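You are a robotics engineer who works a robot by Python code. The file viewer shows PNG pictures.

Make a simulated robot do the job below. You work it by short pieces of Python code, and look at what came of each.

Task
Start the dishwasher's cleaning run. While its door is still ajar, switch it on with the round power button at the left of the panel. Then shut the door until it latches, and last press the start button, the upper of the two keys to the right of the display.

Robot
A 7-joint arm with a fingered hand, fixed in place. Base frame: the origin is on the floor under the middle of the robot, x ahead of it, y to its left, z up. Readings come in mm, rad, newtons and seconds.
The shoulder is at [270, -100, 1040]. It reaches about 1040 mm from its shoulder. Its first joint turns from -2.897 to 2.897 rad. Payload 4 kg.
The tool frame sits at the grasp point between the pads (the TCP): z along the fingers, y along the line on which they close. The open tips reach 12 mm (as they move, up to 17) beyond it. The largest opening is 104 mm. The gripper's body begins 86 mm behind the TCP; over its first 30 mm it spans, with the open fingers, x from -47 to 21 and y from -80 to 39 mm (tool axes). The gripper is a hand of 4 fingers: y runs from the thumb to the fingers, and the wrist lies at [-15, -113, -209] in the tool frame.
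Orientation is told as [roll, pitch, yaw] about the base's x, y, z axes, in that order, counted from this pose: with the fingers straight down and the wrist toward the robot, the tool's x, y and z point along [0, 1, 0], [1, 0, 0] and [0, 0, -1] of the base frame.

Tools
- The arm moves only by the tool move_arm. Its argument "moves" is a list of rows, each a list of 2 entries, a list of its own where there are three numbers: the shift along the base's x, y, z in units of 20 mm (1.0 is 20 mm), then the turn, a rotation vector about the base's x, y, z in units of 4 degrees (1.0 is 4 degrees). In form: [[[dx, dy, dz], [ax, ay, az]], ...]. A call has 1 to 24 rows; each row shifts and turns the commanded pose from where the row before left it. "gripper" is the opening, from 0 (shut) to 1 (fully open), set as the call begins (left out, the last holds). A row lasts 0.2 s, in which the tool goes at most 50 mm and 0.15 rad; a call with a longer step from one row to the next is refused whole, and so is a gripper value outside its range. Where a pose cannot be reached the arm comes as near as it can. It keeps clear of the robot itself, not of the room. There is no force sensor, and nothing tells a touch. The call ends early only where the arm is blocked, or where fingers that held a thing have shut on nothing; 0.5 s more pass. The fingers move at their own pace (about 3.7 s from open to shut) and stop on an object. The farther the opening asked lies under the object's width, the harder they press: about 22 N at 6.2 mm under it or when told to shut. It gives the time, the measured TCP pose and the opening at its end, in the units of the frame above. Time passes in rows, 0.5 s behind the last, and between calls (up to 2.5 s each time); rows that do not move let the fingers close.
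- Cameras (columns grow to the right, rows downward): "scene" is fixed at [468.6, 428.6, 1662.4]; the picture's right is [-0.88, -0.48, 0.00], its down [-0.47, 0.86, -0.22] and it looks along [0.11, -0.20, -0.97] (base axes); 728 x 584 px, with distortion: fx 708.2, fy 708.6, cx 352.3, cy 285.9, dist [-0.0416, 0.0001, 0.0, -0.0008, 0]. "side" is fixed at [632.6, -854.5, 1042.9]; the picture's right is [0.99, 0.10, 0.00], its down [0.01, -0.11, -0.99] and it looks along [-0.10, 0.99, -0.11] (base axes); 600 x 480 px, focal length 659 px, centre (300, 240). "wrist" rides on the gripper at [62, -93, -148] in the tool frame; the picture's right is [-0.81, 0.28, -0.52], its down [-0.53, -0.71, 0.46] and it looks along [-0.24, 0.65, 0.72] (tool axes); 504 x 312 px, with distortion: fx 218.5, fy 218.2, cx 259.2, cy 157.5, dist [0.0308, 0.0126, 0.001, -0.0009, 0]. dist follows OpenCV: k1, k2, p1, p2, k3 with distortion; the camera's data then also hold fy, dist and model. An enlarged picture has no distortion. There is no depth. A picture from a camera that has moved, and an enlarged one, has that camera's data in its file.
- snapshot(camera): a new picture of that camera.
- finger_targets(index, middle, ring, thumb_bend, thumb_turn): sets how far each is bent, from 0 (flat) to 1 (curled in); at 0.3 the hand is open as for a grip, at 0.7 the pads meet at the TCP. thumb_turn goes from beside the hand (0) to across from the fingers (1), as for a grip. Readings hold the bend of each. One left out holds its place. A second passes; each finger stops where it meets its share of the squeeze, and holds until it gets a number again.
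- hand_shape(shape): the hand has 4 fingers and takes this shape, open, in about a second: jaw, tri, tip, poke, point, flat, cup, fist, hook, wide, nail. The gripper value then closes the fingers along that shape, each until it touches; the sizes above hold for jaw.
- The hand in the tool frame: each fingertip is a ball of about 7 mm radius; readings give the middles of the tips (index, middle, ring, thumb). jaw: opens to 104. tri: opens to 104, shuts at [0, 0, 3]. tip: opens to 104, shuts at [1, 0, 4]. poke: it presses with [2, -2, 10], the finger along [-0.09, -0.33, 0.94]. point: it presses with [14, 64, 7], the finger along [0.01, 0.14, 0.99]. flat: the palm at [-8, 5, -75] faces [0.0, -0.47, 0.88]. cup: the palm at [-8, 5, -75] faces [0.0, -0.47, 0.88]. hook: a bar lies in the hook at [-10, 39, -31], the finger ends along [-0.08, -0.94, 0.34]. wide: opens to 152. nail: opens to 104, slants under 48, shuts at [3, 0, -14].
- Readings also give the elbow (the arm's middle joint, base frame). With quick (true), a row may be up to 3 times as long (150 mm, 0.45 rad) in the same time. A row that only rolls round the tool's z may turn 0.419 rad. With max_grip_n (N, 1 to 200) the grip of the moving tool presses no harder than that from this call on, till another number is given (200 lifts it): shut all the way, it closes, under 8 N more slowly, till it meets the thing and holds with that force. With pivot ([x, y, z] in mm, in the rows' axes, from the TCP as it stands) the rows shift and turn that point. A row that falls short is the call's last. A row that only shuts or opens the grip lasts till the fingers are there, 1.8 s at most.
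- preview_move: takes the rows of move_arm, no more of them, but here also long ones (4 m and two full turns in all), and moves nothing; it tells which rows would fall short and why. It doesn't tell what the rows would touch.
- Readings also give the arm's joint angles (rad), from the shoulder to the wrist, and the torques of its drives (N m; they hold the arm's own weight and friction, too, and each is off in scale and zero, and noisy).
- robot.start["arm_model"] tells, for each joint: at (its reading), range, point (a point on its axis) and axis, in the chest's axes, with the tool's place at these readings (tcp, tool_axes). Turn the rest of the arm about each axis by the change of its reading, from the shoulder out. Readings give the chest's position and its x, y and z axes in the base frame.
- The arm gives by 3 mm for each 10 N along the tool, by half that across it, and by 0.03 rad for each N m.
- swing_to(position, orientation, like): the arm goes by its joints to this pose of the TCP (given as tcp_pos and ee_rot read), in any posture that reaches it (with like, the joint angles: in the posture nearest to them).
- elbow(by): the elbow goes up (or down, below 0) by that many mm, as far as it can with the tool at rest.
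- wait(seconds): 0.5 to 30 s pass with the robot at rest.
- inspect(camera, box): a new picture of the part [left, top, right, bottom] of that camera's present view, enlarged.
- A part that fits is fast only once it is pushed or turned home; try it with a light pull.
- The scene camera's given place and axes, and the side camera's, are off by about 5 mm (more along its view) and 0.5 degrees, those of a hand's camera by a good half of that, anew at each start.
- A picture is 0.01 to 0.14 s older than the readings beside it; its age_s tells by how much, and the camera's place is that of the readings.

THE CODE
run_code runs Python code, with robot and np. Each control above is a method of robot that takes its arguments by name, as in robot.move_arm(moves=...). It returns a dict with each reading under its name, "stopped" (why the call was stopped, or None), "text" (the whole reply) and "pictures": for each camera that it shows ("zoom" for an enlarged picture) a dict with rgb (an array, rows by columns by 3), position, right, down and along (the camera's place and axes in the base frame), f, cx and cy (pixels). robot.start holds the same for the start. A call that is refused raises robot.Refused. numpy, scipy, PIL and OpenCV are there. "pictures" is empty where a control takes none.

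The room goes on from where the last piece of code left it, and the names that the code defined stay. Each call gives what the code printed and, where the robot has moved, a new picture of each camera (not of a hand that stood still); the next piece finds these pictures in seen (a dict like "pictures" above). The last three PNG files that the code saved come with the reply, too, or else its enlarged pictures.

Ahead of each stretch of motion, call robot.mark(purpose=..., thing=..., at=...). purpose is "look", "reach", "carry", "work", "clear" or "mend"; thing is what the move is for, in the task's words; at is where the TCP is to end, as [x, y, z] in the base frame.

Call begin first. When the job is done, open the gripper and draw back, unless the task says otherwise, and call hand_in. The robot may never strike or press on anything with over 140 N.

Request:
begin()

```text
The code runs in /workdir/runs/start0.
t: 0.0
tcp_pos: [233.1, 422.3, 1013.0]
ee_rot: [0.0, 0.002, 0.001]
grip_width: 103.6
shape: jaw
bend: [0.3, 0.3, 0.3, 0.3, 0.97]
fingertips: [[6.2, 58.2, 2.9], [-10.8, 59.0, 3.6], [-28.0, 58.4, 1.0], [0.6, -58.7, 1.2]]
joint angles: [-1.871, 0.403, -0.009, 1.805, -0.654, 1.227, 2.182]
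joint torques: [-0.21, -19.61, -1.9, -7.45, -0.72, 0.33, -0.07]
elbow: [208.8, 93.8, 1416.2]
chest position: [270.0, 0.1, 1039.2]
chest axes: [[1.0, 0.0004, -0.0011], [-0.0004, 1.0, -0.0004], [0.0011, 0.0004, 1.0]]
at 0 s; pictures: scene, wrist, side
```

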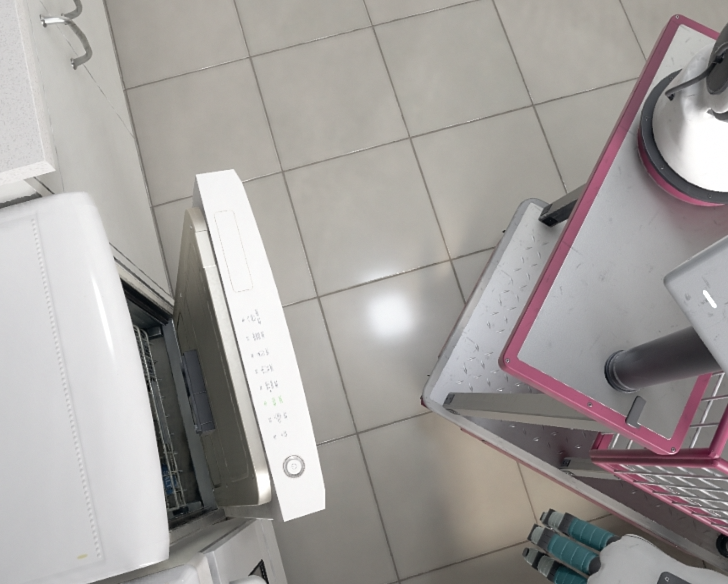

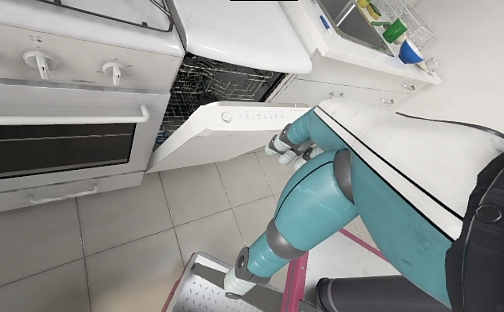

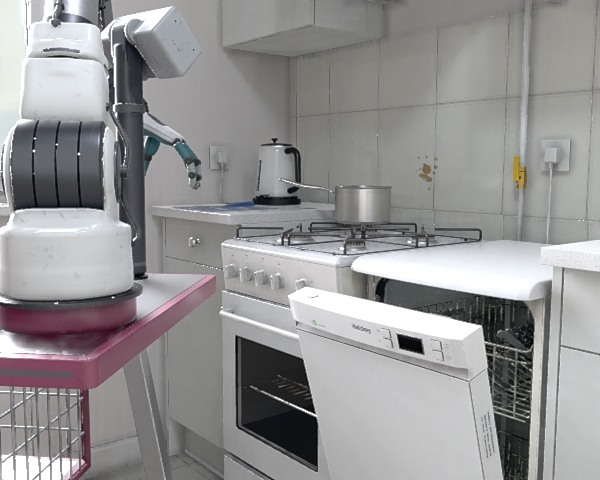

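```python
import json
print(robot.start.keys())
print(robot.start['arm_model'])
from PIL import Image
def sv(r,name,key='zoom'):
    p=r['pictures'][key]; Image.fromarray(np.asarray(p['rgb']).astype(np.uint8)).save(name); return p
z1=sv(robot.inspect(camera='side',box=[280,270,500,400]),'z1.png')
z2=sv(robot.inspect(camera='scene',box=[170,300,370,540]),'z2.png')
z3=sv(robot.inspect(camera='side',box=[365,310,465,380]),'z3.png')
for z in (z1,z2,z3): print({k:(v if k!='rgb' else v.shape) for k,v in z.items()})
```

```text
dict_keys(['stopped', 'text', 't', 'tcp_pos', 'ee_rot', 'grip_width', 'shape', 'bend', 'fingertips', 'joint angles', 'joint torques', 'elbow', 'chest position', 'chest axes', 'pictures', 'arm_model'])
{'at': [-1.87117, 0.40247, -0.00942, 1.80467, -0.6552, 1.22697, 2.18236], 'range': [[-2.86234, 2.86234], [-1.46608, 2.05949], [-2.56563, 2.56563], [0.03491, 2.56563], [-2.86234, 2.86234], [-2.00713, 2.00713], [-3.00197, 3.00197]], 'point': [[-1.0, -100.4, -143.1], [-1.2, -100.5, 0.9], [-16.0, -52.9, 118.0], [-61.2, 93.3, 375.4], [-95.7, 208.9, 336.1], [-154.1, 406.1, 184.2], [-111.9, 406.1, 128.4]], 'axis': [[0.0011, 0.0004, -1.0], [-0.9552, -0.2958, -0.0012], [-0.1169, 0.3737, 0.9201], [-0.9578, -0.2875, -0.0049], [-0.2285, 0.7713, -0.5941], [-0.6531, -0.574, -0.494], [0.6027, 0.0009, -0.7979]], 'slides': [False, False, False, False, False, False, False], 'tcp': [-40.4, 421.3, -24.9], 'tool_axes': [[-0.0004, 1.0, 0.0008], [1.0, 0.0004, 0.0012], [0.0012, 0.0008, -1.0]]}
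{'position': array([ 632.6, -854.5, 1042.9]), 'right': array([0.9947, 0.1024, 0.    ]), 'down': array([ 0.0114, -0.1104, -0.9938]), 'along': array([-0.1018,  0.9886, -0.1109]), 'f': 1798.3, 'cx': 54.5, 'cy': -19.1, 'age_s': 0.087, 'rgb': (480, 600, 3)}
{'position': array([ 468.6,  428.6, 1662.4]), 'right': array([-0.8786, -0.4775,  0.    ]), 'down': array([-0.4653,  0.8561, -0.2248]), 'along': array([ 0.1073, -0.1975, -0.9744]), 'f': 1701.6, 'cx': 563.0, 'cy': -33.9, 'age_s': 0.076, 'rgb': (581, 728, 3)}
{'position': array([ 632.6, -854.5, 1042.9]), 'right': array([0.9947, 0.1024, 0.    ]), 'down': array([ 0.0114, -0.1104, -0.9938]), 'along': array([-0.1018,  0.9886, -0.1109]), 'f': 3956.4, 'cx': -390.0, 'cy': -390.0, 'age_s': 0.087, 'rgb': (480, 600, 3)}
at 0 s; pictures: z1.png, z2.png, z3.png
```

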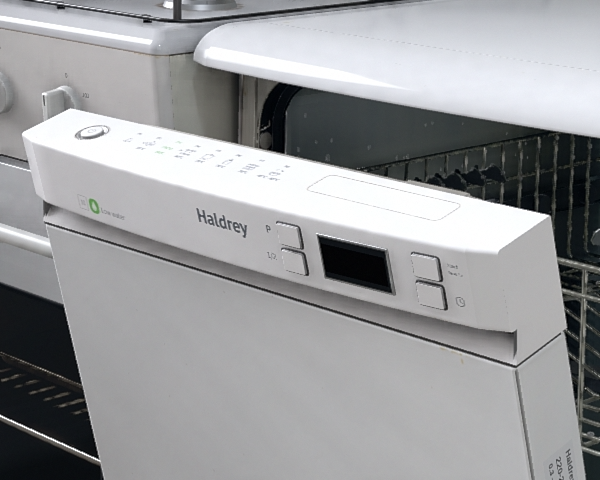

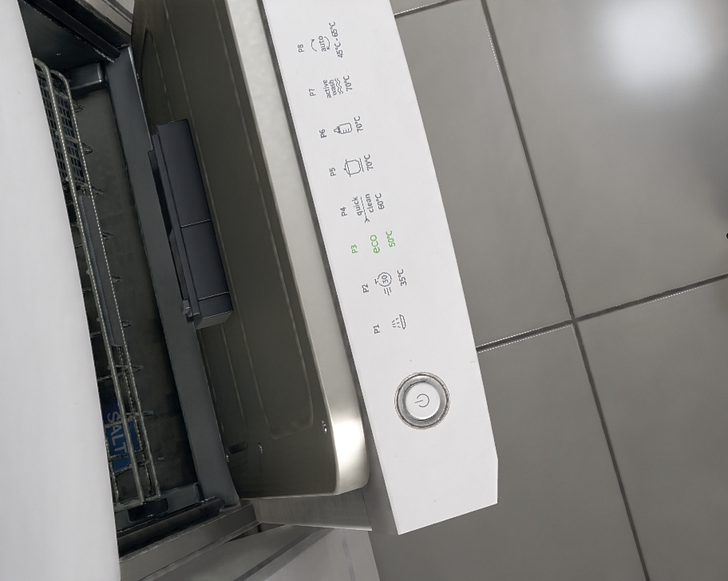

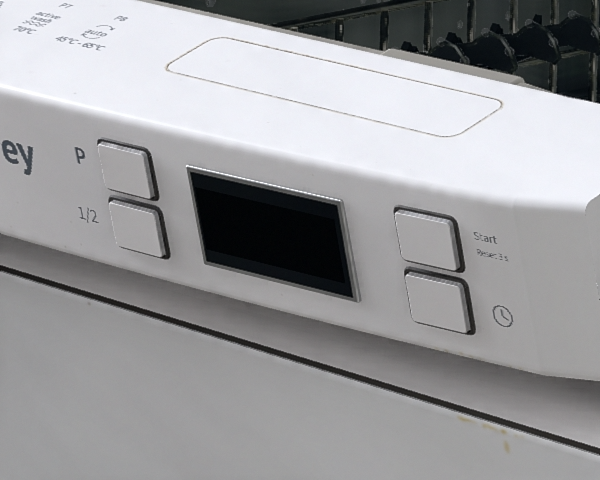

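```python
a1=sv(robot.inspect(camera='side',box=[280,275,380,355]),'a1.png')
a2=sv(robot.inspect(camera='scene',box=[240,435,361,532]),'a2.png')
a3=sv(robot.inspect(camera='wrist',box=[190,85,316,163]),'a3.png')
for z in (a1,a2,a3): print({k:(v if k!='rgb' else v.shape) for k,v in z.items()})
for k,z in robot.start['pictures'].items(): print({k:(v if k!='rgb' else v.shape) for k,v in z.items()})
```

```text
{'position': array([ 632.6, -854.5, 1042.9]), 'right': array([0.9947, 0.1024, 0.    ]), 'down': array([ 0.0114, -0.1104, -0.9938]), 'along': array([-0.1018,  0.9886, -0.1109]), 'f': 3956.4, 'cx': 120.0, 'cy': -210.0, 'age_s': 0.087, 'rgb': (480, 600, 3)}
{'position': array([ 468.6,  428.6, 1662.4]), 'right': array([-0.8786, -0.4775,  0.    ]), 'down': array([-0.4653,  0.8561, -0.2248]), 'along': array([ 0.1073, -0.1975, -0.9744]), 'f': 4195.2, 'cx': 672.0, 'cy': -884.3, 'age_s': 0.076, 'rgb': (581, 728, 3)}
{'position': array([ 139.9,  484. , 1162.4]), 'right': array([ 0.2768, -0.8102,  0.5166]), 'down': array([-0.713 , -0.5336, -0.455 ]), 'along': array([ 0.6443, -0.2424, -0.7254]), 'f': 875.9, 'cx': 276.3, 'cy': 290.3, 'age_s': 0.067, 'rgb': (313, 504, 3)}
{'position': array([ 468.6,  428.6, 1662.4]), 'right': array([-0.8786, -0.4775,  0.    ]), 'down': array([-0.4653,  0.8561, -0.2248]), 'along': array([ 0.1073, -0.1975, -0.9744]), 'f': 708.2, 'cx': 352.3, 'cy': 285.9, 'fy': 708.6, 'dist': array([-0.0416,  0.0001,  0.    , -0.0008,  0.    ]), 'model': 'radial', 'age_s': 0.076, 'rgb': (584, 728, 3)}
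{'position': array([ 139.9,  484. , 1162.4]), 'right': array([ 0.2768, -0.8102,  0.5166]), 'down': array([-0.713 , -0.5336, -0.455 ]), 'along': array([ 0.6443, -0.2424, -0.7254]), 'f': 218.5, 'cx': 259.2, 'cy': 157.5, 'fy': 218.2, 'dist': array([ 0.0308,  0.0126,  0.001 , -0.0009,  0.    ]), 'model': 'radial', 'age_s': 0.067, 'rgb': (312, 504, 3)}
{'position': array([ 632.6, -854.5, 1042.9]), 'right': array([0.9947, 0.1024, 0.    ]), 'down': array([ 0.0114, -0.1104, -0.9938]), 'along': array([-0.1018,  0.9886, -0.1109]), 'f': 659.4, 'cx': 300.0, 'cy': 240.0, 'age_s': 0.087, 'rgb': (480, 600, 3)}
at 0 s; pictures: a1.png, a2.png, a3.png
```

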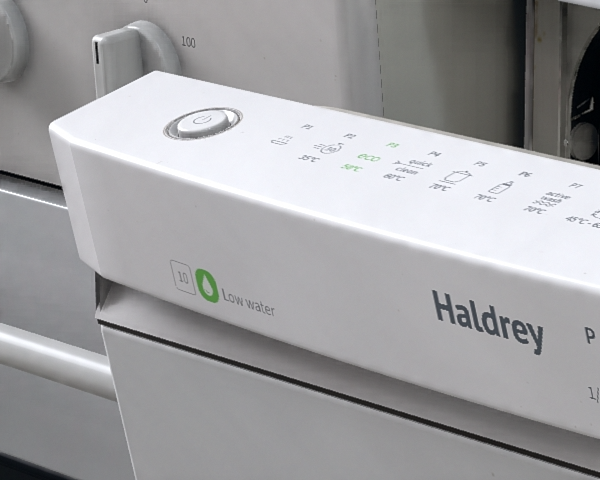

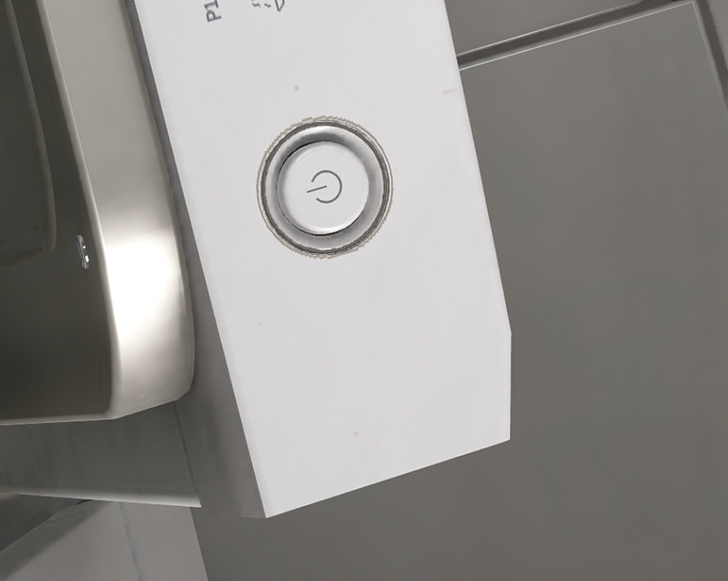

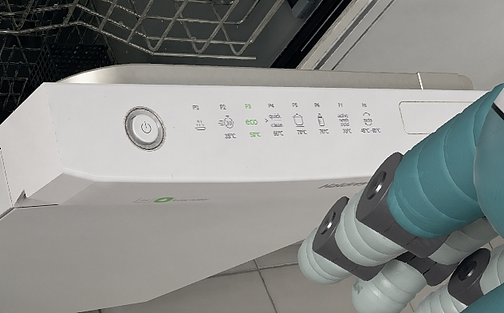

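```python
b1=sv(robot.inspect(camera='side',box=[410,305,510,385]),'b1.png')
b2=sv(robot.inspect(camera='scene',box=[150,160,330,304]),'b2.png')
b3=sv(robot.inspect(camera='wrist',box=[120,40,340,190]),'b3.png')
```

```text
at 0 s; pictures: b1.png, b2.png, b3.png
```

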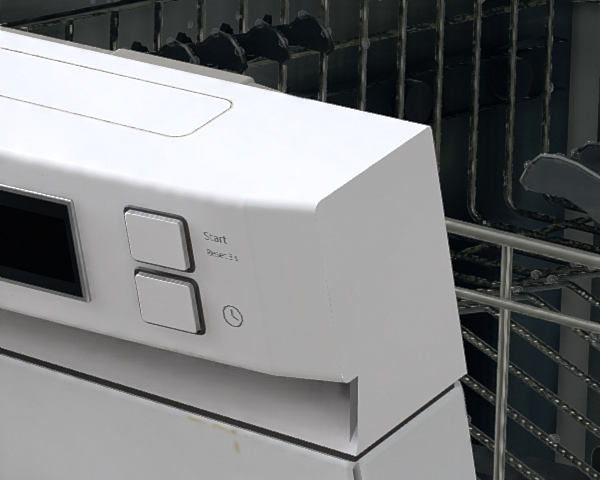

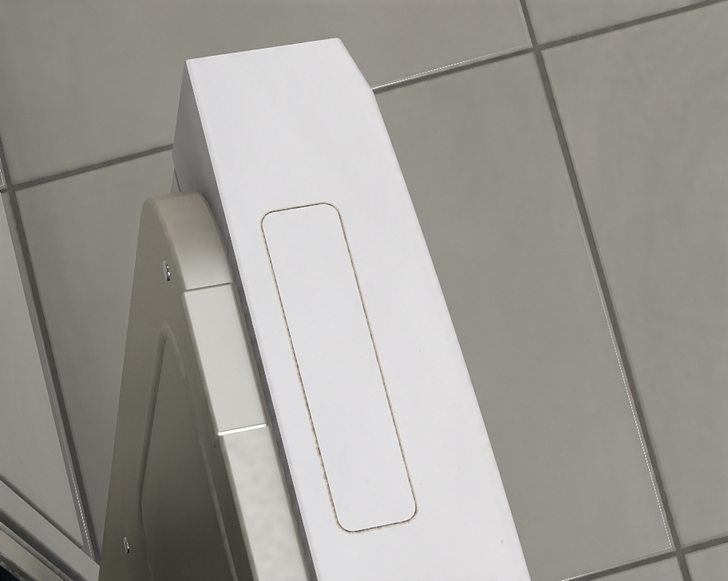

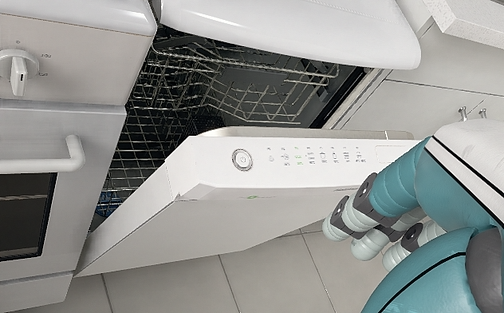

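```python
import cv2
np.set_printoptions(precision=3,suppress=True)
def ray(p,u,v):
    if 'dist' in p and p['dist'] is not None:
        K=np.array([[p['f'],0,p['cx']],[0,p.get('fy',p['f']),p['cy']],[0,0,1]])
        x,y=cv2.undistortPoints(np.array([[[u,v]]],float),K,np.array(p['dist']))[0,0]
    else: x,y=(u-p['cx'])/p['f'],(v-p['cy'])/p['f']
    d=x*p['right']+y*p['down']+p['along']
    return np.array(p['position'],float),d/np.linalg.norm(d)
def tri(*obs):
    A=np.zeros((3,3));b=np.zeros(3);rs=[ray(*o) for o in obs]
    for o,d in rs:
        M=np.eye(3)-np.outer(d,d);A+=M;b+=M@o
    X=np.linalg.solve(A,b)
    return X,[round(float(np.linalg.norm(np.cross(X-o,d))),1) for o,d in rs]
def proj(p,X):
    d=np.array(X,float)-p['position'];x,y=d@p['right']/(d@p['along']),d@p['down']/(d@p['along'])
    if 'dist' in p:
        k1,k2,p1,p2,k3=p['dist'];r2=x*x+y*y;s=1+k1*r2+k2*r2*r2
        x,y=x*s+2*p1*x*y+p2*(r2+2*x*x),y*s+p1*(r2+2*y*y)+2*p2*x*y
    return np.array([p['cx']+p['f']*x,p['cy']+p.get('fy',p['f'])*y])
pts={
'btn':[(a1,203,119.5),(a2,324,187),(a3,146,128)],
'btn2':[(a1,203,119.5),(a2,324,187)],
'ring':[(a1,203,123),(a2,325,187),(a3,144.5,128)],
'LB':[(a1,156,71),(a2,267,517),(a3,43,83)],
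'LB2':[(a1,156,71),(a2,267,517)],
'LF':[(a1,51,122),(a2,510,439)],
'RB':[(b1,430,125),(b2,187,60)],
'RF':[(b1,317,204),(b2,338,38)],
'eco':[(a1,369,157),(z2,375,244),(a3,251,122)],
'eco2':[(a1,369,157),(z2,375,244)],
'P8':[(z3,121,18),(z2,301,48),(a3,364,105)],
}
P={}
for k,o in pts.items():
    P[k],e=tri(*o);print(k,P[k],e)
```

```text
btn [523.683 475.91  783.018] [2.6, 5.2, 5.2]
btn2 [522.455 480.702 779.345] [1.3, 1.3]
ring [523.719 476.234 781.897] [2.8, 5.0, 5.1]
LB [501.967 536.698 788.103] [2.4, 4.9, 4.7]
LB2 [500.579 541.26  784.781] [1.3, 1.3]
LF [465.96  506.32  772.367] [2.1, 2.1]
RB [818.398 217.209 786.062] [0.1, 0.1]
RF [783.929 183.125 772.246] [0.1, 0.1]
eco [582.918 420.322 783.101] [3.0, 4.8, 5.3]
eco2 [581.925 424.368 779.012] [1.2, 1.2]
P8 [666.633 351.391 786.812] [3.6, 4.3, 5.7]
at 0 s; pictures: none, as the robot has not moved
```

```python
c1=sv(robot.inspect(camera='side',box=[280,224,600,480]),'c1.png')
c2=sv(robot.inspect(camera='scene',box=[500,468,645,584]),'c2.png')
c3=sv(robot.inspect(camera='side',box=[120,115,220,195]),'c3.png')
```

```text
at 0 s; pictures: c1.png, c2.png, c3.png
```

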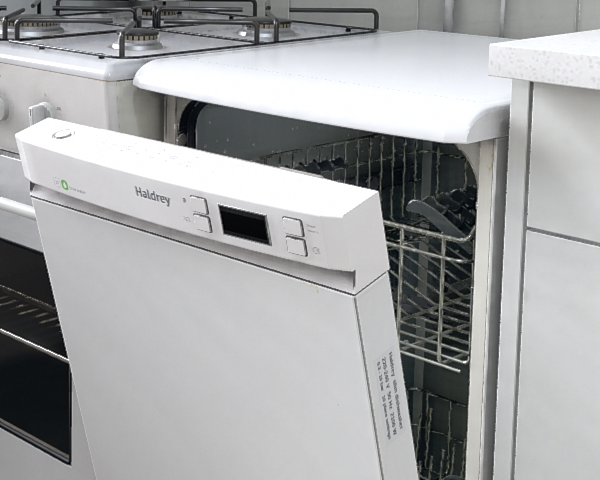

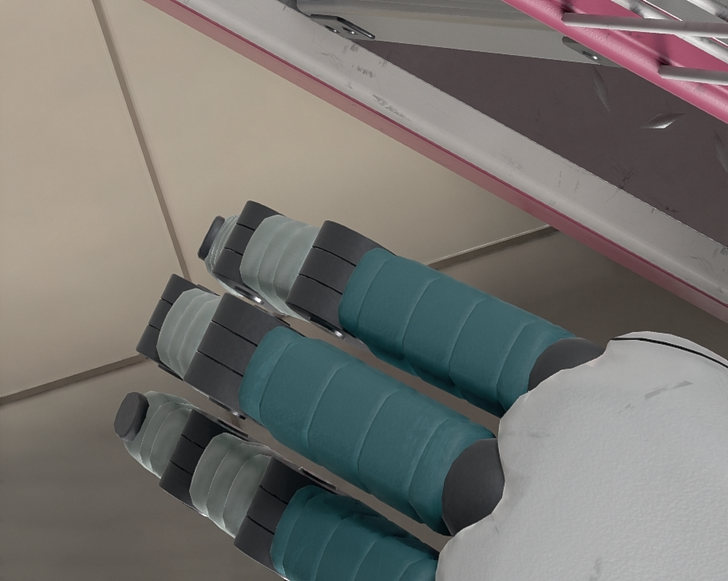

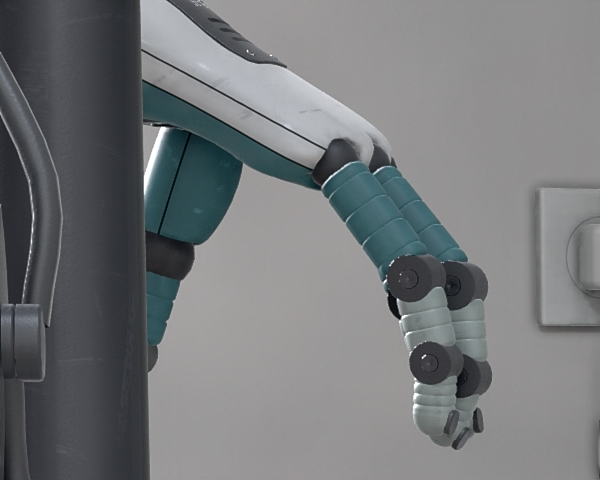

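```python
d1=sv(robot.inspect(camera='side',box=[460,240,600,352]),'d1.png')
d2=sv(robot.inspect(camera='scene',box=[0,160,400,584]),'d2.png')
d3=sv(robot.inspect(camera='wrist',box=[125,100,245,185]),'d3.png')
```

```text
at 0 s; pictures: d1.png, d2.png, d3.png
```

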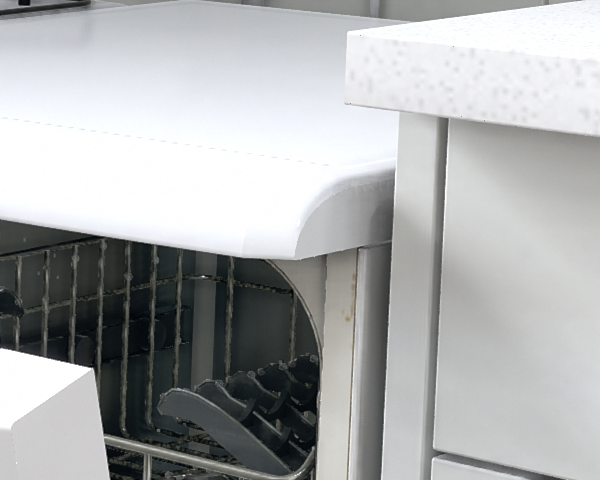

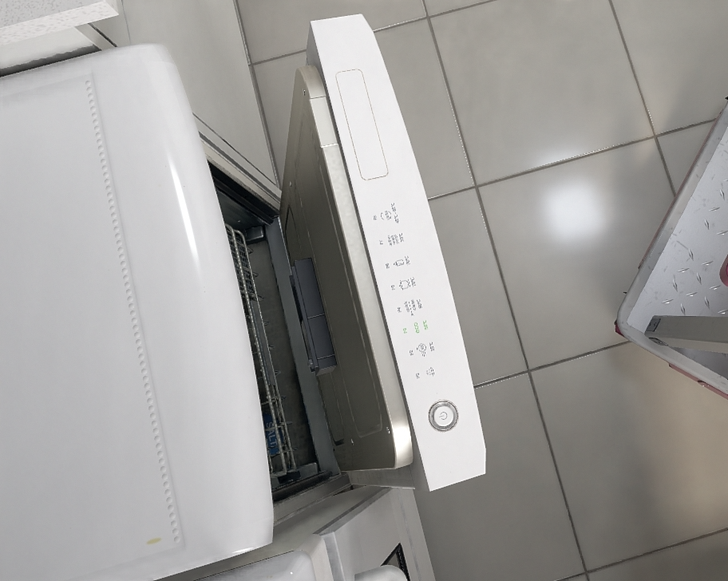

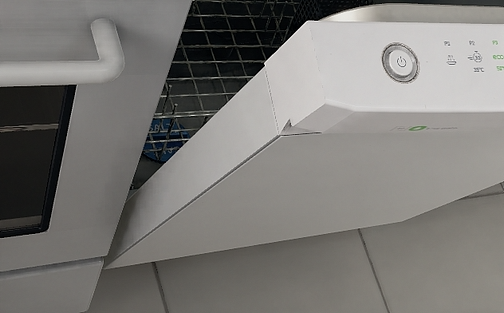

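```python
S=robot.start['pictures']
from scipy.spatial.transform import Rotation as Rot
u=(P['RB']-P['LB2']+P['RF']-P['LF']);u[2]=0;u/=np.linalg.norm(u)
ez=np.array([0,0,1.]);n=np.cross(ez,u)
print('u',u,'n',n,np.degrees(np.arctan2(n[1],n[0])))
O=P['LB2'].copy();O[2]=0
def D(X): X=np.array(X)-O; return np.array([X@u,X@n,X[2]])
def B(a): return O+a[0]*u+a[1]*n+a[2]*ez
def hit(p,x,y,X0,N):
    o,d=ray(p,x,y);return o+d*((X0-o)@N)/(d@N)
for k in P: print(k,D(P[k]))
for nm,o in dict(f1=(c1,355,295),f2=(c1,381,478),k0=(c1,378,191),k1=(c1,389,270),k2=(c1,417,478),lidR=(d1,295,259),bodytop=(d1,358,249),bodybot=(d1,348,478),rec=(b1,343,378),rec2=(b1,356,458),rec3=(b1,467,375)).items():
    print(nm,D(hit(*o,P['RB'],u)))
print('left edge, wrist')
for nm,o in dict(top=(d3,307,21),k1=(d3,264,64),f1=(d3,280,134),fbot=(d3,104,268),kbot=(d3,125,203)).items():
    print(nm,D(hit(*o,P['LB'],u)))
print('cart corner',tri((S['scene'],503,366),(S['side'],215,277)))
print('pole base',tri((S['scene'],622,372),(S['side'],135,277)))
print('head corner',tri((S['scene'],665,281),(S['side'],201,48)))
R0=np.array([[0,1,0],[1,0,0],[0,0,-1.]]).T
def Rof(r): return Rot.from_euler('xyz',r['ee_rot']).as_matrix()@R0
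st=robot.start
for t in st['fingertips']:
    X=np.array(st['tcp_pos'])+Rof(st)@np.array(t);print(X,proj(c2,X),proj(c3,X),proj(S['wrist'],X),proj(a3,X))
```

```text
u [ 0.701 -0.713  0.   ] n [ 0.713  0.701 -0.   ] 44.48827662182526
btn [ 62.811 -29.313 783.018]
btn2 [ 58.531 -26.831 779.345]
ring [ 62.605 -29.061 781.897]
LB [  4.227  -2.207 788.103]
LB2 [  0.      0.    784.781]
LF [  0.666 -49.182 772.367]
RB [453.892  -0.354 786.062]
RF [454.053 -48.829 772.246]
eco [143.977 -26.01  783.101]
eco2 [140.394 -23.883 779.012]
P8 [251.816 -14.592 786.812]
f1 [453.892 -28.626 699.174]
f2 [453.892  17.067 520.386]
k0 [453.892  -0.651 786.031]
k1 [453.892  18.929 711.97 ]
k2 [453.892  72.702 503.239]
lidR [453.892 132.881 810.83 ]
bodytop [453.892 179.375 809.11 ]
bodybot [453.892 179.027 711.276]
rec [453.892 -35.257 722.531]
rec2 [453.892 -28.617 699.167]
rec3 [453.892  19.907 712.625]
left edge, wrist
top [  4.227  -8.543 797.226]
k1 [  4.227  11.116 725.468]
f1 [  4.227 -37.755 715.187]
fbot [  4.227 123.772 133.036]
kbot [  4.227 126.983 302.538]
cart corner (array([364.102, 265.152, 850.832]), [3.5, 3.5])
pole base (array([241.125, 208.166, 858.555]), [2.7, 2.7])
head corner (array([ 349.98 ,  249.497, 1240.317]), [3.4, 3.4])
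[ 291.288  428.558 1009.984] [149.946 389.3  ] [449.926 408.414] [267.173 148.631] [308.265 254.692]
[ 292.103  411.559 1009.282] [185.142 299.012] [438.865 411.885] [280.136 157.312] [360.224 289.536]
[ 291.526  394.358 1011.883] [232.196 214.319] [422.922 405.154] [294.429 165.346] [417.454 321.751]
[ 174.397  422.841 1011.917] [769.618 696.893] [100.666 402.079] [230.974 273.027] [164.636 748.628]
at 0 s; pictures: none, as the robot has not moved
```

```python
tilt=np.radians(14.4)
def Rtool(pitch,yaw=44.5,roll=0):
    # pitch: tool z tilted from straight down toward heading yaw
    return Rot.from_euler('z',yaw,degrees=True).as_matrix()@Rot.from_euler('y',-pitch,degrees=True).as_matrix()@R0@Rot.from_euler('z',roll,degrees=True).as_matrix()
def row(p0,Ra,p1,Rb):
    return [list(map(float,(np.array(p1)-p0)/20)),list(map(float,np.degrees(Rot.from_matrix(Rb@Ra.T).as_rotvec())/4))]
def rows_of(p,R,way):
    out=[]
    for q,Q in way:
        out.append(row(p,R,q,Q));p,R=np.array(q),Q
    return out
p0=np.array(st['tcp_pos']);Rs=Rof(st)
btn=np.array([524,473,781.]);up=np.cos(tilt)*ez-np.sin(tilt)*n
for pitch in (34,15):
  for name,way in dict(direct=[(btn+up*70,Rtool(pitch)),(btn+up*8,Rtool(pitch))],
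     high=[([480,440,1013],Rtool(pitch*.6,30)),(btn+up*70,Rtool(pitch)),(btn+up*8,Rtool(pitch))]).items():
    r=robot.preview_move(moves=rows_of(p0,Rs,way));print(pitch,name,r['text']);
print(r.keys())
e1=sv(robot.inspect(camera='side',box=[0,0,300,330]),'e1.png')
```

```text
34 direct every row is in reach
fingertips at the last pose, as now bent (base frame): [[551.0, 510.0, 820.0], [564.0, 499.0, 819.0], [575.0, 485.0, 823.0], [486.0, 438.0, 755.0]]
34 high would fall short: row 1, 2, 3 (row 1: the arm would meet the robot's body; short by 97.0 mm and 0.244 rad; another posture of the arm reaches the last pose)
fingertips at the last pose, as now bent (base frame): [[551.0, 510.0, 820.0], [564.0, 499.0, 819.0], [575.0, 485.0, 823.0], [486.0, 438.0, 755.0]]
15 direct would fall short: row 1 (row 1: the arm would meet the robot's body; short by 113.0 mm and 0.279 rad; another posture of the arm reaches the last pose)
fingertips at the last pose, as now bent (base frame): [[557.0, 515.0, 802.0], [569.0, 504.0, 801.0], [580.0, 491.0, 805.0], [480.0, 431.0, 772.0]]
15 high would fall short: row 1 (row 1: the arm would meet the robot's body; short by 125.0 mm and 0.279 rad; another posture of the arm reaches the last pose)
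fingertips at the last pose, as now bent (base frame): [[557.0, 515.0, 802.0], [569.0, 504.0, 801.0], [580.0, 491.0, 805.0], [480.0, 431.0, 772.0]]
dict_keys(['stopped', 'text', 'would fall short', 'fingertips at the last pose, as now bent (base frame)', 'pictures'])
at 0 s; pictures: scene, wrist, side, e1.png
```

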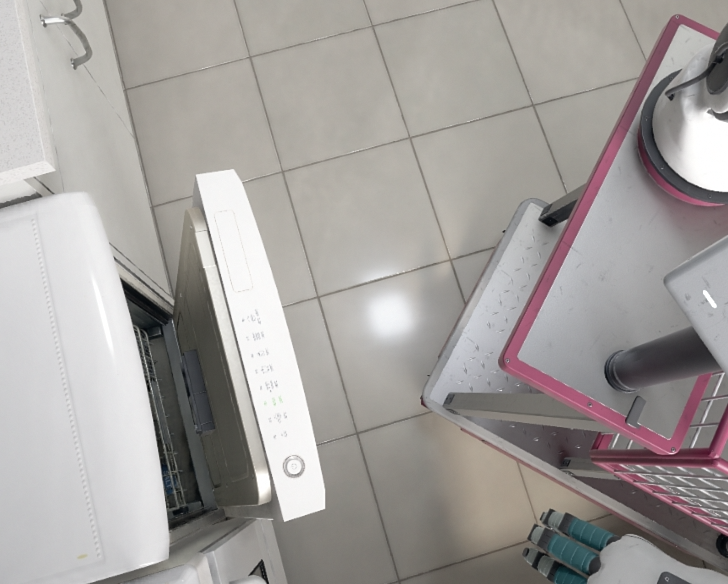

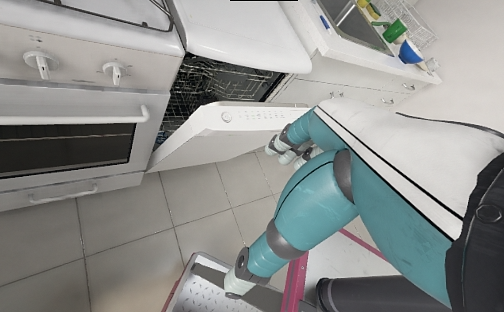

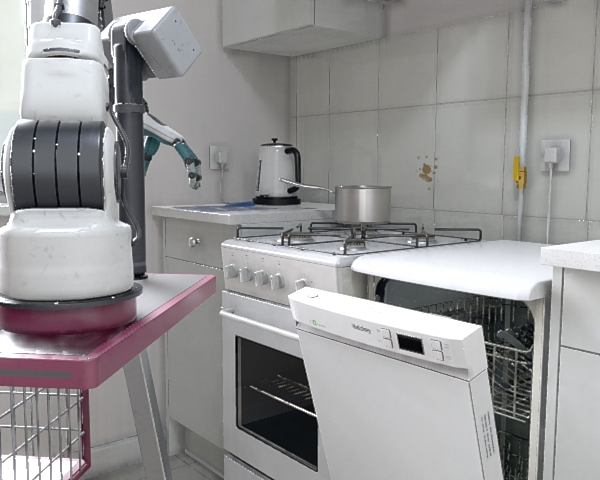

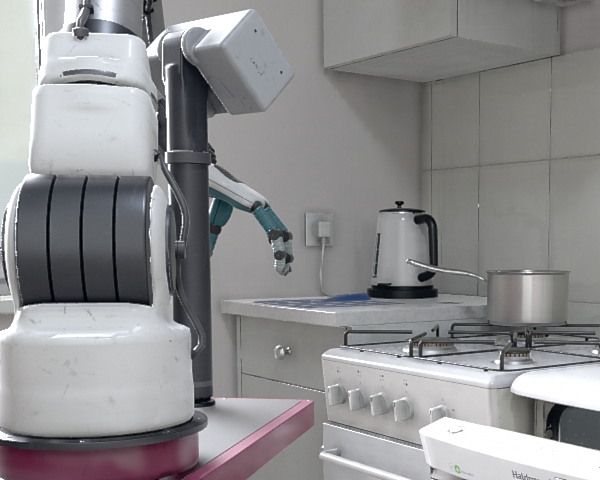

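```python
from scipy.optimize import least_squares
cam_of=lambda p: 'scene' if abs(p['position'][2]-1662.4)<1 else ('side' if abs(p['position'][1]+854.5)<1 else 'wrist')
def adj(p,c):
    q=dict(p);M=np.array([p['right'],p['down'],p['along']]).T
    q['position']=p['position']+M@c[:3];M=M@Rot.from_rotvec(c[3:]).as_matrix()
    q['right'],q['down'],q['along']=M.T;return q
names=['btn','LB','LF','RB','RF','eco','P8']
tipsW=[np.array(st['tcp_pos'])+Rs@np.array(t) for t in st['fingertips']]
known=[(tipsW[0],c2,155,432,8),(tipsW[2],c2,238,252,8),(tipsW[2],c3,434,414,4),(tipsW[0],a3,318,262,5)]
def bundle(names,known):
    def unpack(x): return {k:x[6*i:6*i+6] for i,k in enumerate(['scene','side','wrist'])},{k:x[18+3*i:21+3*i] for i,k in enumerate(names)}
    def res(x):
        C,X=unpack(x);r=[]
        for k,s in (('scene',1),('side',1),('wrist',.55)): r+=list(C[k]/(s*np.array([4,4,7,.006,.006,.006])))
        for k in names:
            for p,a,b in pts[k]: r+=list((proj(adj(p,C[cam_of(p)]),X[k])-[a,b])/max(1.5,p['f']*(0.002 if cam_of(p)=='wrist' else 0)))
        for W,p,a,b,s in known: r+=list((proj(adj(p,C[cam_of(p)]),W)-[a,b])/s)
        r+=[(X['LB'][2]-X['RB'][2])/.5,(X['LF'][2]-X['RF'][2])/.5]
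        return np.array(r)
    x0=np.concatenate([np.zeros(18)]+[tri(*pts[k])[0] for k in names])
    s=least_squares(res,x0,x_scale='jac');return (*unpack(s.x),s)
C,X,s=bundle(names,known);print(s.cost,C);
u=(X['RB']-X['LB']+X['RF']-X['LF']);u[2]=0;u/=np.linalg.norm(u);n=np.cross(ez,u);O=X['LB'].copy();O[2]=0
yaw=np.degrees(np.arctan2(n[1],n[0]));print(yaw)
for k in X: print(k,X[k],D(X[k]))
A=lambda p: adj(p,C[cam_of(p)])
up=np.cos(tilt)*ez-np.sin(tilt)*n; inn=np.cos(tilt)*n+np.sin(tilt)*ez
def DD(Y): Y=Y-X['LB'];return np.array([Y@u,Y@inn,Y@up])
for o in [(a2,510,439),(a2,511,333),(a2,445,0),(z2,388,0),(b2,530,580),(b2,470,380),(b2,412,200),(b2,373,90),(b2,338,38)]:
    print('front edge',DD(hit(A(o[0]),o[1],o[2],X['LB']-2*up,up)))
for dep in (-58,-62):
  for nm,o in dict(start=(b1,156,239),tl=(b1,126,211),br=(b1,187,270),timer=(b1,167,303),P=(z3,124,170),H0=(a1,434,305),low=(a1,274,311)).items():
    print(dep,nm,DD(hit(A(o[0]),o[1],o[2],X['LB']+dep*inn,inn)))
for nm,o in dict(k0=(c1,378,191),k2=(c1,417,478),lidR=(d1,295,259),bodytop=(d1,358,249),bodybot=(d1,348,478)).items():
    print(nm,D(hit(A(o[0]),o[1],o[2],X['RB'],u)))
```

```text
6.589975168738987 {'scene': array([ 0.776, -2.187,  6.364,  0.003, -0.001, -0.002]), 'side': array([ 0.353, -0.381, -3.393,  0.003, -0.002, -0.006]), 'wrist': array([-1.712, -1.25 ,  2.537, -0.003, -0.002,  0.001])}
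44.81796449522792
btn [522.962 474.284 785.655] [ 57.675 -26.585 785.655]
LB [501.168 533.934 791.552] [  0.      0.    791.552]
LF [466.686 499.394 778.258] [  0.197 -48.806 778.258]
RB [817.607 214.982 791.854] [449.293  -0.349 791.854]
RF [783.508 181.048 778.067] [449.329 -48.456 778.067]
eco [582.083 418.984 785.355] [138.574 -23.626 785.355]
P8 [665.657 350.549 788.588] [246.026 -12.58  788.588]
front edge [ -0.019 -51.019  -2.   ]
front edge [ 19.556 -56.836  -2.   ]
front edge [ 86.775 -61.657  -2.   ]
front edge [261.6   -64.354  -2.   ]
front edge [256.342 -64.857  -2.   ]
front edge [325.143 -63.098  -2.   ]
front edge [389.23  -60.186  -2.   ]
front edge [429.513 -57.219  -2.   ]
front edge [449.723 -50.449  -2.   ]
-58 start [398.478 -58.    -19.601]
-58 tl [389.092 -58.    -13.301]
-58 br [407.968 -58.    -26.689]
-58 timer [399.01  -58.    -38.839]
-58 P [284.267 -58.    -23.604]
-58 H0 [197.546 -58.    -26.892]
-58 low [116.208 -58.    -45.798]
-62 start [402.171 -62.    -16.978]
-62 tl [392.835 -62.    -10.712]
-62 br [411.609 -62.    -24.028]
-62 timer [402.7   -62.    -36.112]
-62 P [288.578 -62.    -20.959]
-62 H0 [202.326 -62.    -24.229]
-62 low [121.429 -62.    -43.033]
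k0 [449.293  -0.619 792.125]
k2 [449.293  75.222 509.538]
lidR [449.293 133.366 817.628]
bodytop [449.293 180.141 816.153]
bodybot [449.293 180.548 718.231]
at 0 s; pictures: none, as the robot has not moved
```

```python
tilt=np.radians(15);up=np.cos(tilt)*ez-np.sin(tilt)*n; inn=np.cos(tilt)*n+np.sin(tilt)*ez
btn=X['btn'].copy()
def rest(pitch2,yw=yaw,uu=190):
    R2=Rtool(pitch2,yw)
    return [(btn+up*10,Rtool(34,yaw)),(btn+up*50,Rtool(34,yaw)),(B([uu-50,-120,830]),Rtool((pitch2+34)/2,yw)),(B([uu,-100,750]),R2),(B([uu,115,785]),R2),(B([uu,70,785]),R2),(B([402,70,798]),R2),(B([402,112,798]),R2),(B([402,0,850]),R2)]
pre=(btn+up*70,Rtool(34,yaw))
for name,way in dict(direct=[pre],
     over1=[([350,440,1090],Rtool(10,15)),([520,440,1090],Rtool(25,35)),pre],
     over2=[([350,440,1160],Rtool(10,15)),([550,440,1160],Rtool(25,35)),pre],
     over3=[([350,440,1220],Rtool(10,15)),([600,420,1200],Rtool(25,45)),pre],
     ).items():
    r=robot.preview_move(moves=rows_of(p0,Rs,way+rest(70)));print(name,len(way),r['text'].split('\n')[0]);
```

```text
direct 1 would fall short: row 4, 5, 6, 7, 8, 9, 10 (row 4: the arm would meet the robot's body; short by 66.0 mm and 0.175 rad; another posture of the arm reaches the last pose)
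over1 3 would fall short: row 2, 3, 4, 5, 6, 7, 8, 9, 10, 11, 12 (row 2: the arm would meet the robot's body; short by 138.0 mm and 0.367 rad; another posture of the arm reaches the last pose)
over2 3 would fall short: row 3, 6, 7, 8, 9, 10, 11, 12 (row 3: the arm would meet the robot's body; short by 243.0 mm and 0.192 rad; another posture of the arm reaches the last pose)
over3 3 would fall short: row 3, 6, 7, 8, 9, 10, 11, 12 (row 3: the arm would meet the robot's body; short by 176.0 mm and 0.07 rad; another posture of the arm reaches the last pose)
at 0 s; pictures: scene, wrist, side
```

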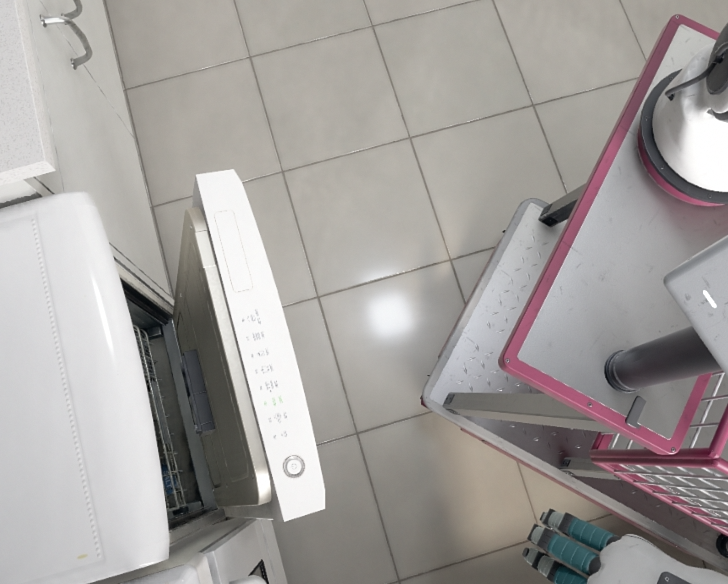

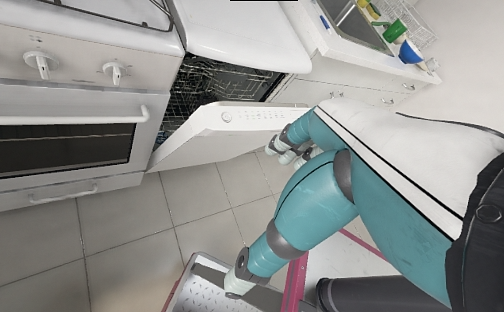

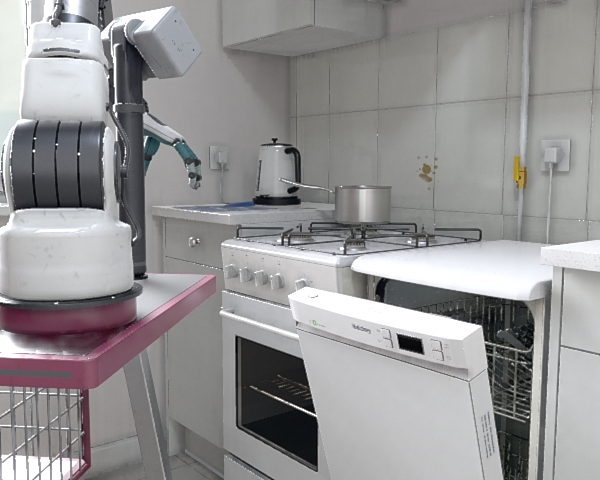

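```python
import time
def Rax(a,deg): return Rot.from_rotvec(np.array(a)*np.radians(deg)).as_matrix()
def rest(Rp,Rd,Rk,uu=190):
    return [(btn+up*8,Rp),(btn+up*45,Rp),(B([uu-50,-120,815]),Rd),(B([uu,-110,735]),Rd),(B([uu,100,760]),Rd),(B([uu,60,765]),Rd),(B([402,60,798]),Rk),(B([402,112,798]),Rk),(B([402,0,850]),Rk)]
t0=time.time()
for phi in (25,45):
  Rp=Rax(up,phi)@Rtool(34,yaw)
  for z in (1100,1160):
    for xy in ([520,440],[600,440],[650,380]):
      way=[([330,440,z],Rtool(8,20)),([*xy,z],Rtool(20,45+phi*.7)),(btn+up*70,Rp)]
      r=robot.preview_move(moves=rows_of(p0,Rs,way+rest(Rp,Rtool(34,55),Rtool(80,yaw))));print(phi,z,xy,r['text'].split('\n')[0]);
print(time.time()-t0)
```

```text
25 1100 [520, 440] would fall short: row 2, 3, 4, 5, 6, 7, 8, 9, 10, 11, 12 (row 2: the arm would meet the robot's body; short by 166.0 mm and 0.681 rad; another posture of the arm reaches the last pose)
25 1100 [600, 440] would fall short: row 2, 3, 4, 5, 6, 7, 8, 9, 10, 11, 12 (row 2: the arm would meet the robot's body; short by 240.0 mm and 0.698 rad; another posture of the arm reaches the last pose)
25 1100 [650, 380] would fall short: row 2, 3, 4, 5, 6, 7, 8, 9, 10, 11, 12 (row 2: the arm would meet the robot's body; short by 297.0 mm and 0.716 rad; another posture of the arm reaches the last pose)
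25 1160 [520, 440] would fall short: row 7, 8 (row 7: the arm would meet the robot's body; short by 71.0 mm and 0.0 rad; another posture of the arm reaches the last pose)
25 1160 [600, 440] would fall short: row 7, 8 (row 7: the arm would meet the robot's body; short by 71.0 mm and 0.0 rad; another posture of the arm reaches the last pose)
25 1160 [650, 380] would fall short: row 3, 4, 5, 6, 7, 8, 9, 10, 11, 12 (row 3: the arm would meet the robot's body; short by 96.0 mm and 0.07 rad; another posture of the arm reaches the last pose)
45 1100 [520, 440] would fall short: row 2, 3, 4, 5, 6, 7, 8, 9, 10, 11, 12 (row 2: the arm would meet the robot's body; short by 169.0 mm and 0.89 rad; another posture of the arm reaches the last pose)
45 1100 [600, 440] would fall short: row 2, 3, 4, 5, 6, 7, 8, 9, 10, 11, 12 (row 2: the arm would meet the robot's body; short by 244.0 mm and 0.908 rad; another posture of the arm reaches the last pose)
45 1100 [650, 380] would fall short: row 2, 3, 4, 5, 6, 7, 8, 9, 10, 11, 12 (row 2: the arm would meet the robot's body; short by 300.0 mm and 0.925 rad; another posture of the arm reaches the last pose)
45 1160 [520, 440] would fall short: row 3, 4, 5, 6, 7, 8, 9, 10, 11, 12 (row 3: the arm would meet the robot's body; short by 10.0 mm and 0.017 rad; another posture of the arm reaches the last pose)
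45 1160 [600, 440] would fall short: row 7, 8 (row 7: the arm would meet the robot's body; short by 73.0 mm and 0.0 rad; another posture of the arm reaches the last pose)
45 1160 [650, 380] would fall short: row 3, 4, 5, 6, 7, 8, 9, 10, 11, 12 (row 3: the arm would meet the robot's body; short by 8.0 mm and 0.0 rad; another posture of the arm reaches the last pose)
36.97875356674194
at 0 s; pictures: scene, wrist, side
```

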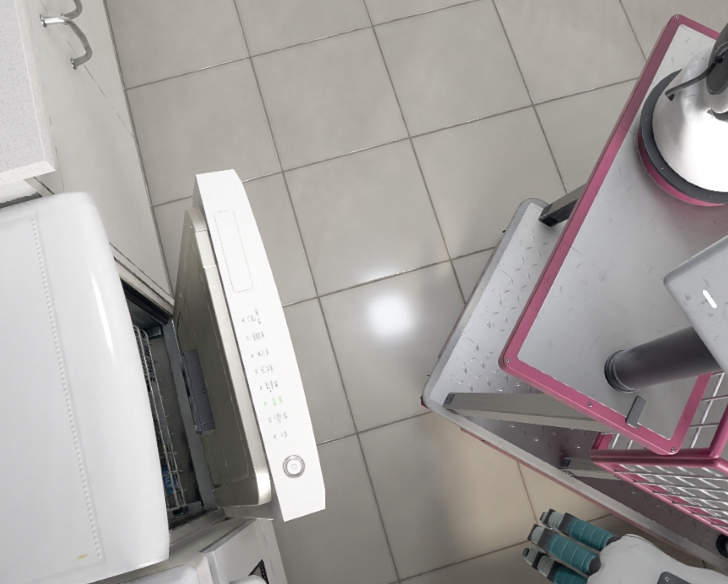

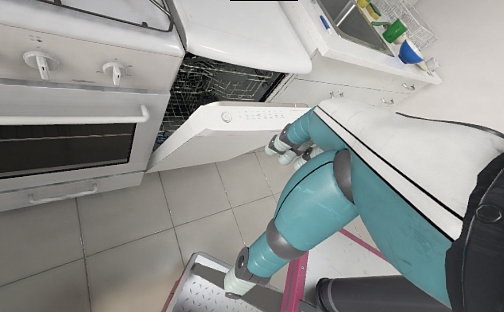

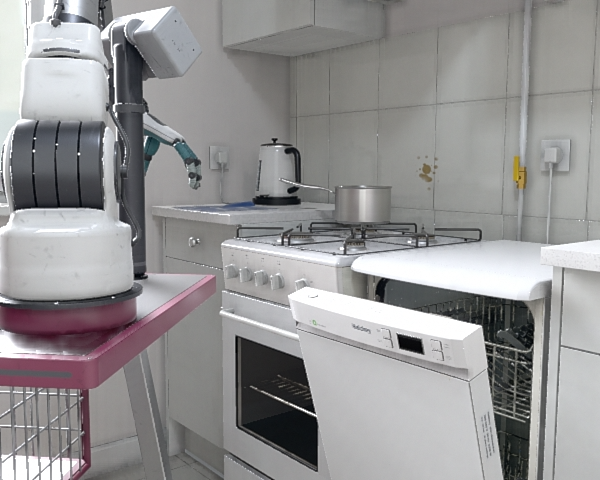

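```python
robot.mark(purpose='reach',thing='round power button',at=[float(v) for v in btn+up*12])
r=robot.hand_shape(shape='poke');print(r['text'])
f1=sv(robot.inspect(camera='side',box=[120,115,220,195]),'f1.png')
f2=sv(robot.inspect(camera='wrist',box=[170,110,390,270]),'f2.png')
for t in r['fingertips']:
    W=np.array(r['tcp_pos'])+Rof(r)@np.array(t);print(W,proj(A(f1),W),proj(f2,W))
```

```text
t: 1.6
tcp_pos: [233.4, 422.1, 1012.9]
ee_rot: [0.0, 0.002, 0.001]
grip_width: 0.0
shape: poke
bend: [0.69, 0.92, 0.93, 1.0, 0.95]
fingertips: [[2.5, 5.8, 4.2], [-9.2, -4.5, -44.3], [-25.5, -7.5, -51.7], [11.6, 2.7, -39.1]]
joint angles: [-1.871, 0.403, -0.009, 1.805, -0.654, 1.227, 2.182]
joint torques: [0.34, -20.42, -1.92, -6.43, -0.61, 0.32, -0.17]
elbow: [208.8, 93.8, 1416.2]
chest position: [270.0, -0.0, 1039.2]
chest axes: [[1.0, 0.0, -0.0011], [0.0, 1.0, -0.0004], [0.0011, 0.0004, 1.0]]
[ 239.189  424.606 1008.688] [303.588 423.66 ] [203.004 163.562]
[ 228.998  412.896 1057.209] [260.32  275.823] [291.234 157.424]
[ 226.029  396.593 1064.615] [235.405 252.125] [340.307 180.611]
[ 236.167  433.703 1051.995] [300.887 292.445] [240.504 117.391]
at 2 s; pictures: scene, wrist, side, f1.png, f2.png
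```

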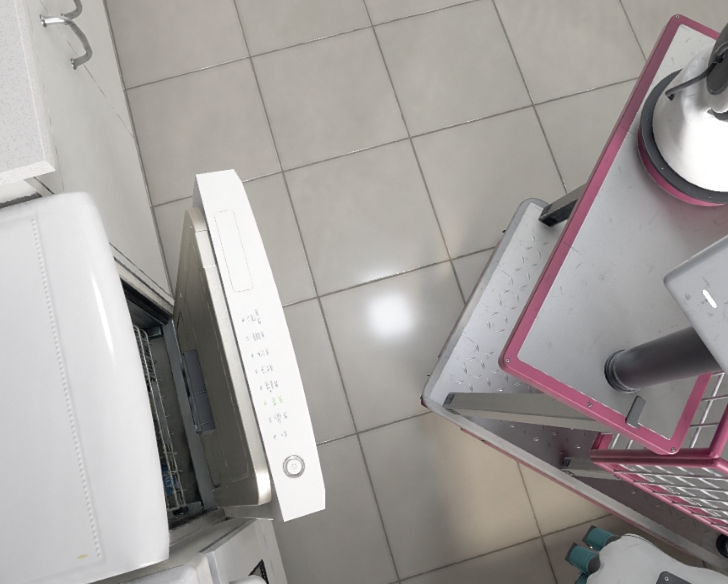

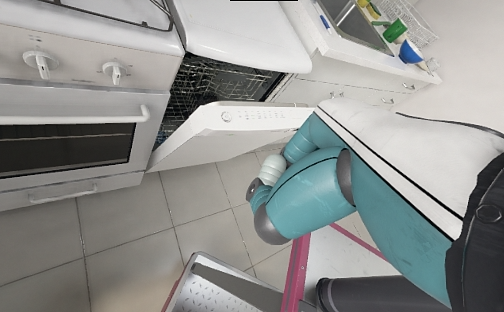

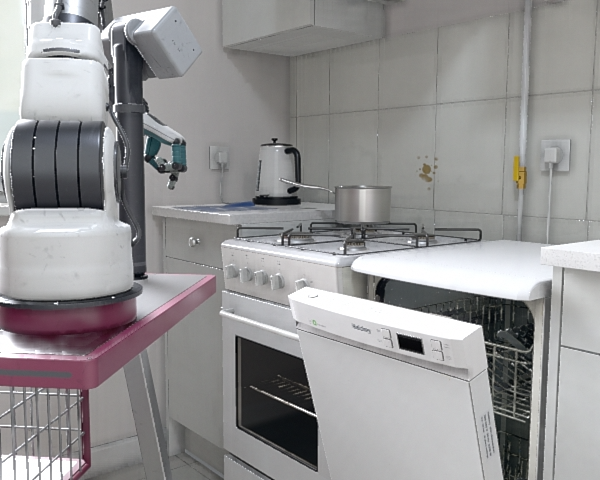

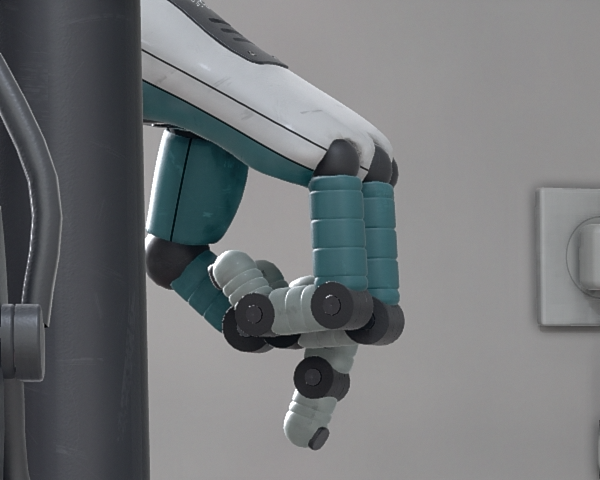

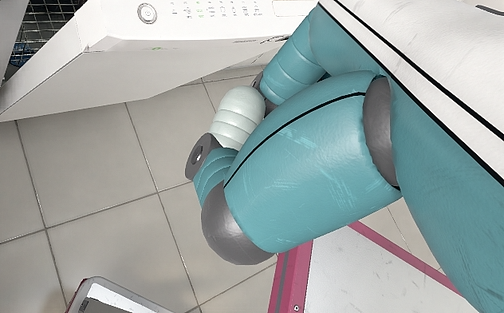

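```python
from scipy.interpolate import CubicSpline, PchipInterpolator
cur=r
tipT=np.array(r['fingertips'][0])
def path(p,R,way,step=45,astep=0.13,N=None,ease=True,kind=PchipInterpolator):
    Ps=np.array([p]+[np.array(w[0],float) for w in way]);Rv=np.array([Rot.from_matrix(Q@R.T).as_rotvec() for Q in [R]+[w[1] for w in way]])
    seg=np.maximum(np.linalg.norm(np.diff(Ps,axis=0),axis=1)/step,np.linalg.norm(np.diff(Rv,axis=0),axis=1)/astep)
    t=np.r_[0,np.cumsum(seg)];fp=kind(t,Ps);fr=kind(t,Rv)
    tt=np.linspace(0,t[-1],2000)
    c=np.r_[0,np.cumsum(np.maximum(np.linalg.norm(np.diff(fp(tt),axis=0),axis=1)/step,np.linalg.norm(np.diff(fr(tt),axis=0),axis=1)/astep))]
    if N is None: N=int(np.ceil(c[-1]+(1 if ease else 0)))
    w=np.ones(N)
    if ease and N>2: w[0]=w[-1]=.5
    ts=np.interp(np.cumsum(w)/w.sum()*c[-1],c,tt)
    return [(fp(a),Rot.from_rotvec(fr(a)).as_matrix()@R) for a in ts]
p0=np.array(cur['tcp_pos']);Rs=Rof(cur)
Rp=Rax(up,25)@Rtool(30,yaw)
def tcp_for(tip,R): return np.array(tip)-R@tipT
pre=tcp_for(btn+up*(7+40),Rp)
def rest2(Rd0,Rd1,Rk,uu=200):
    return [(tcp_for(btn+up*2,Rp),Rp),(B([uu-50,-110,810]),Rd0),(B([uu,-100,712]),Rd0),(B([uu,105,748]),Rd1),(B([402,60,798]),Rk),(B([402,112,798]),Rk)]
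for nm,way in dict(a=[([320,440,1150],Rtool(8,20)),([450,445,1175],Rtool(14,42)),([560,445,1120],Rtool(20,60)),(pre,Rp)],
                b=[([310,440,1140],Rtool(6,15)),([430,445,1165],Rtool(12,38)),([535,450,1110],Rtool(20,60)),(pre,Rp)]).items():
    W=path(p0,Rs,way,step=47,kind=CubicSpline if False else PchipInterpolator)
    for Rd0 in (Rtool(18,50),Rtool(22,62)):
        rr=robot.preview_move(moves=rows_of(p0,Rs,W+rest2(Rd0,Rtool(30,50),Rtool(78,yaw))));print(nm,len(W),rr['text'].split('\n')[0])
```

```text
a 17 every row is in reach
a 17 every row is in reach
b 17 every row is in reach
b 17 every row is in reach
at 2 s; pictures: scene, wrist, side
```

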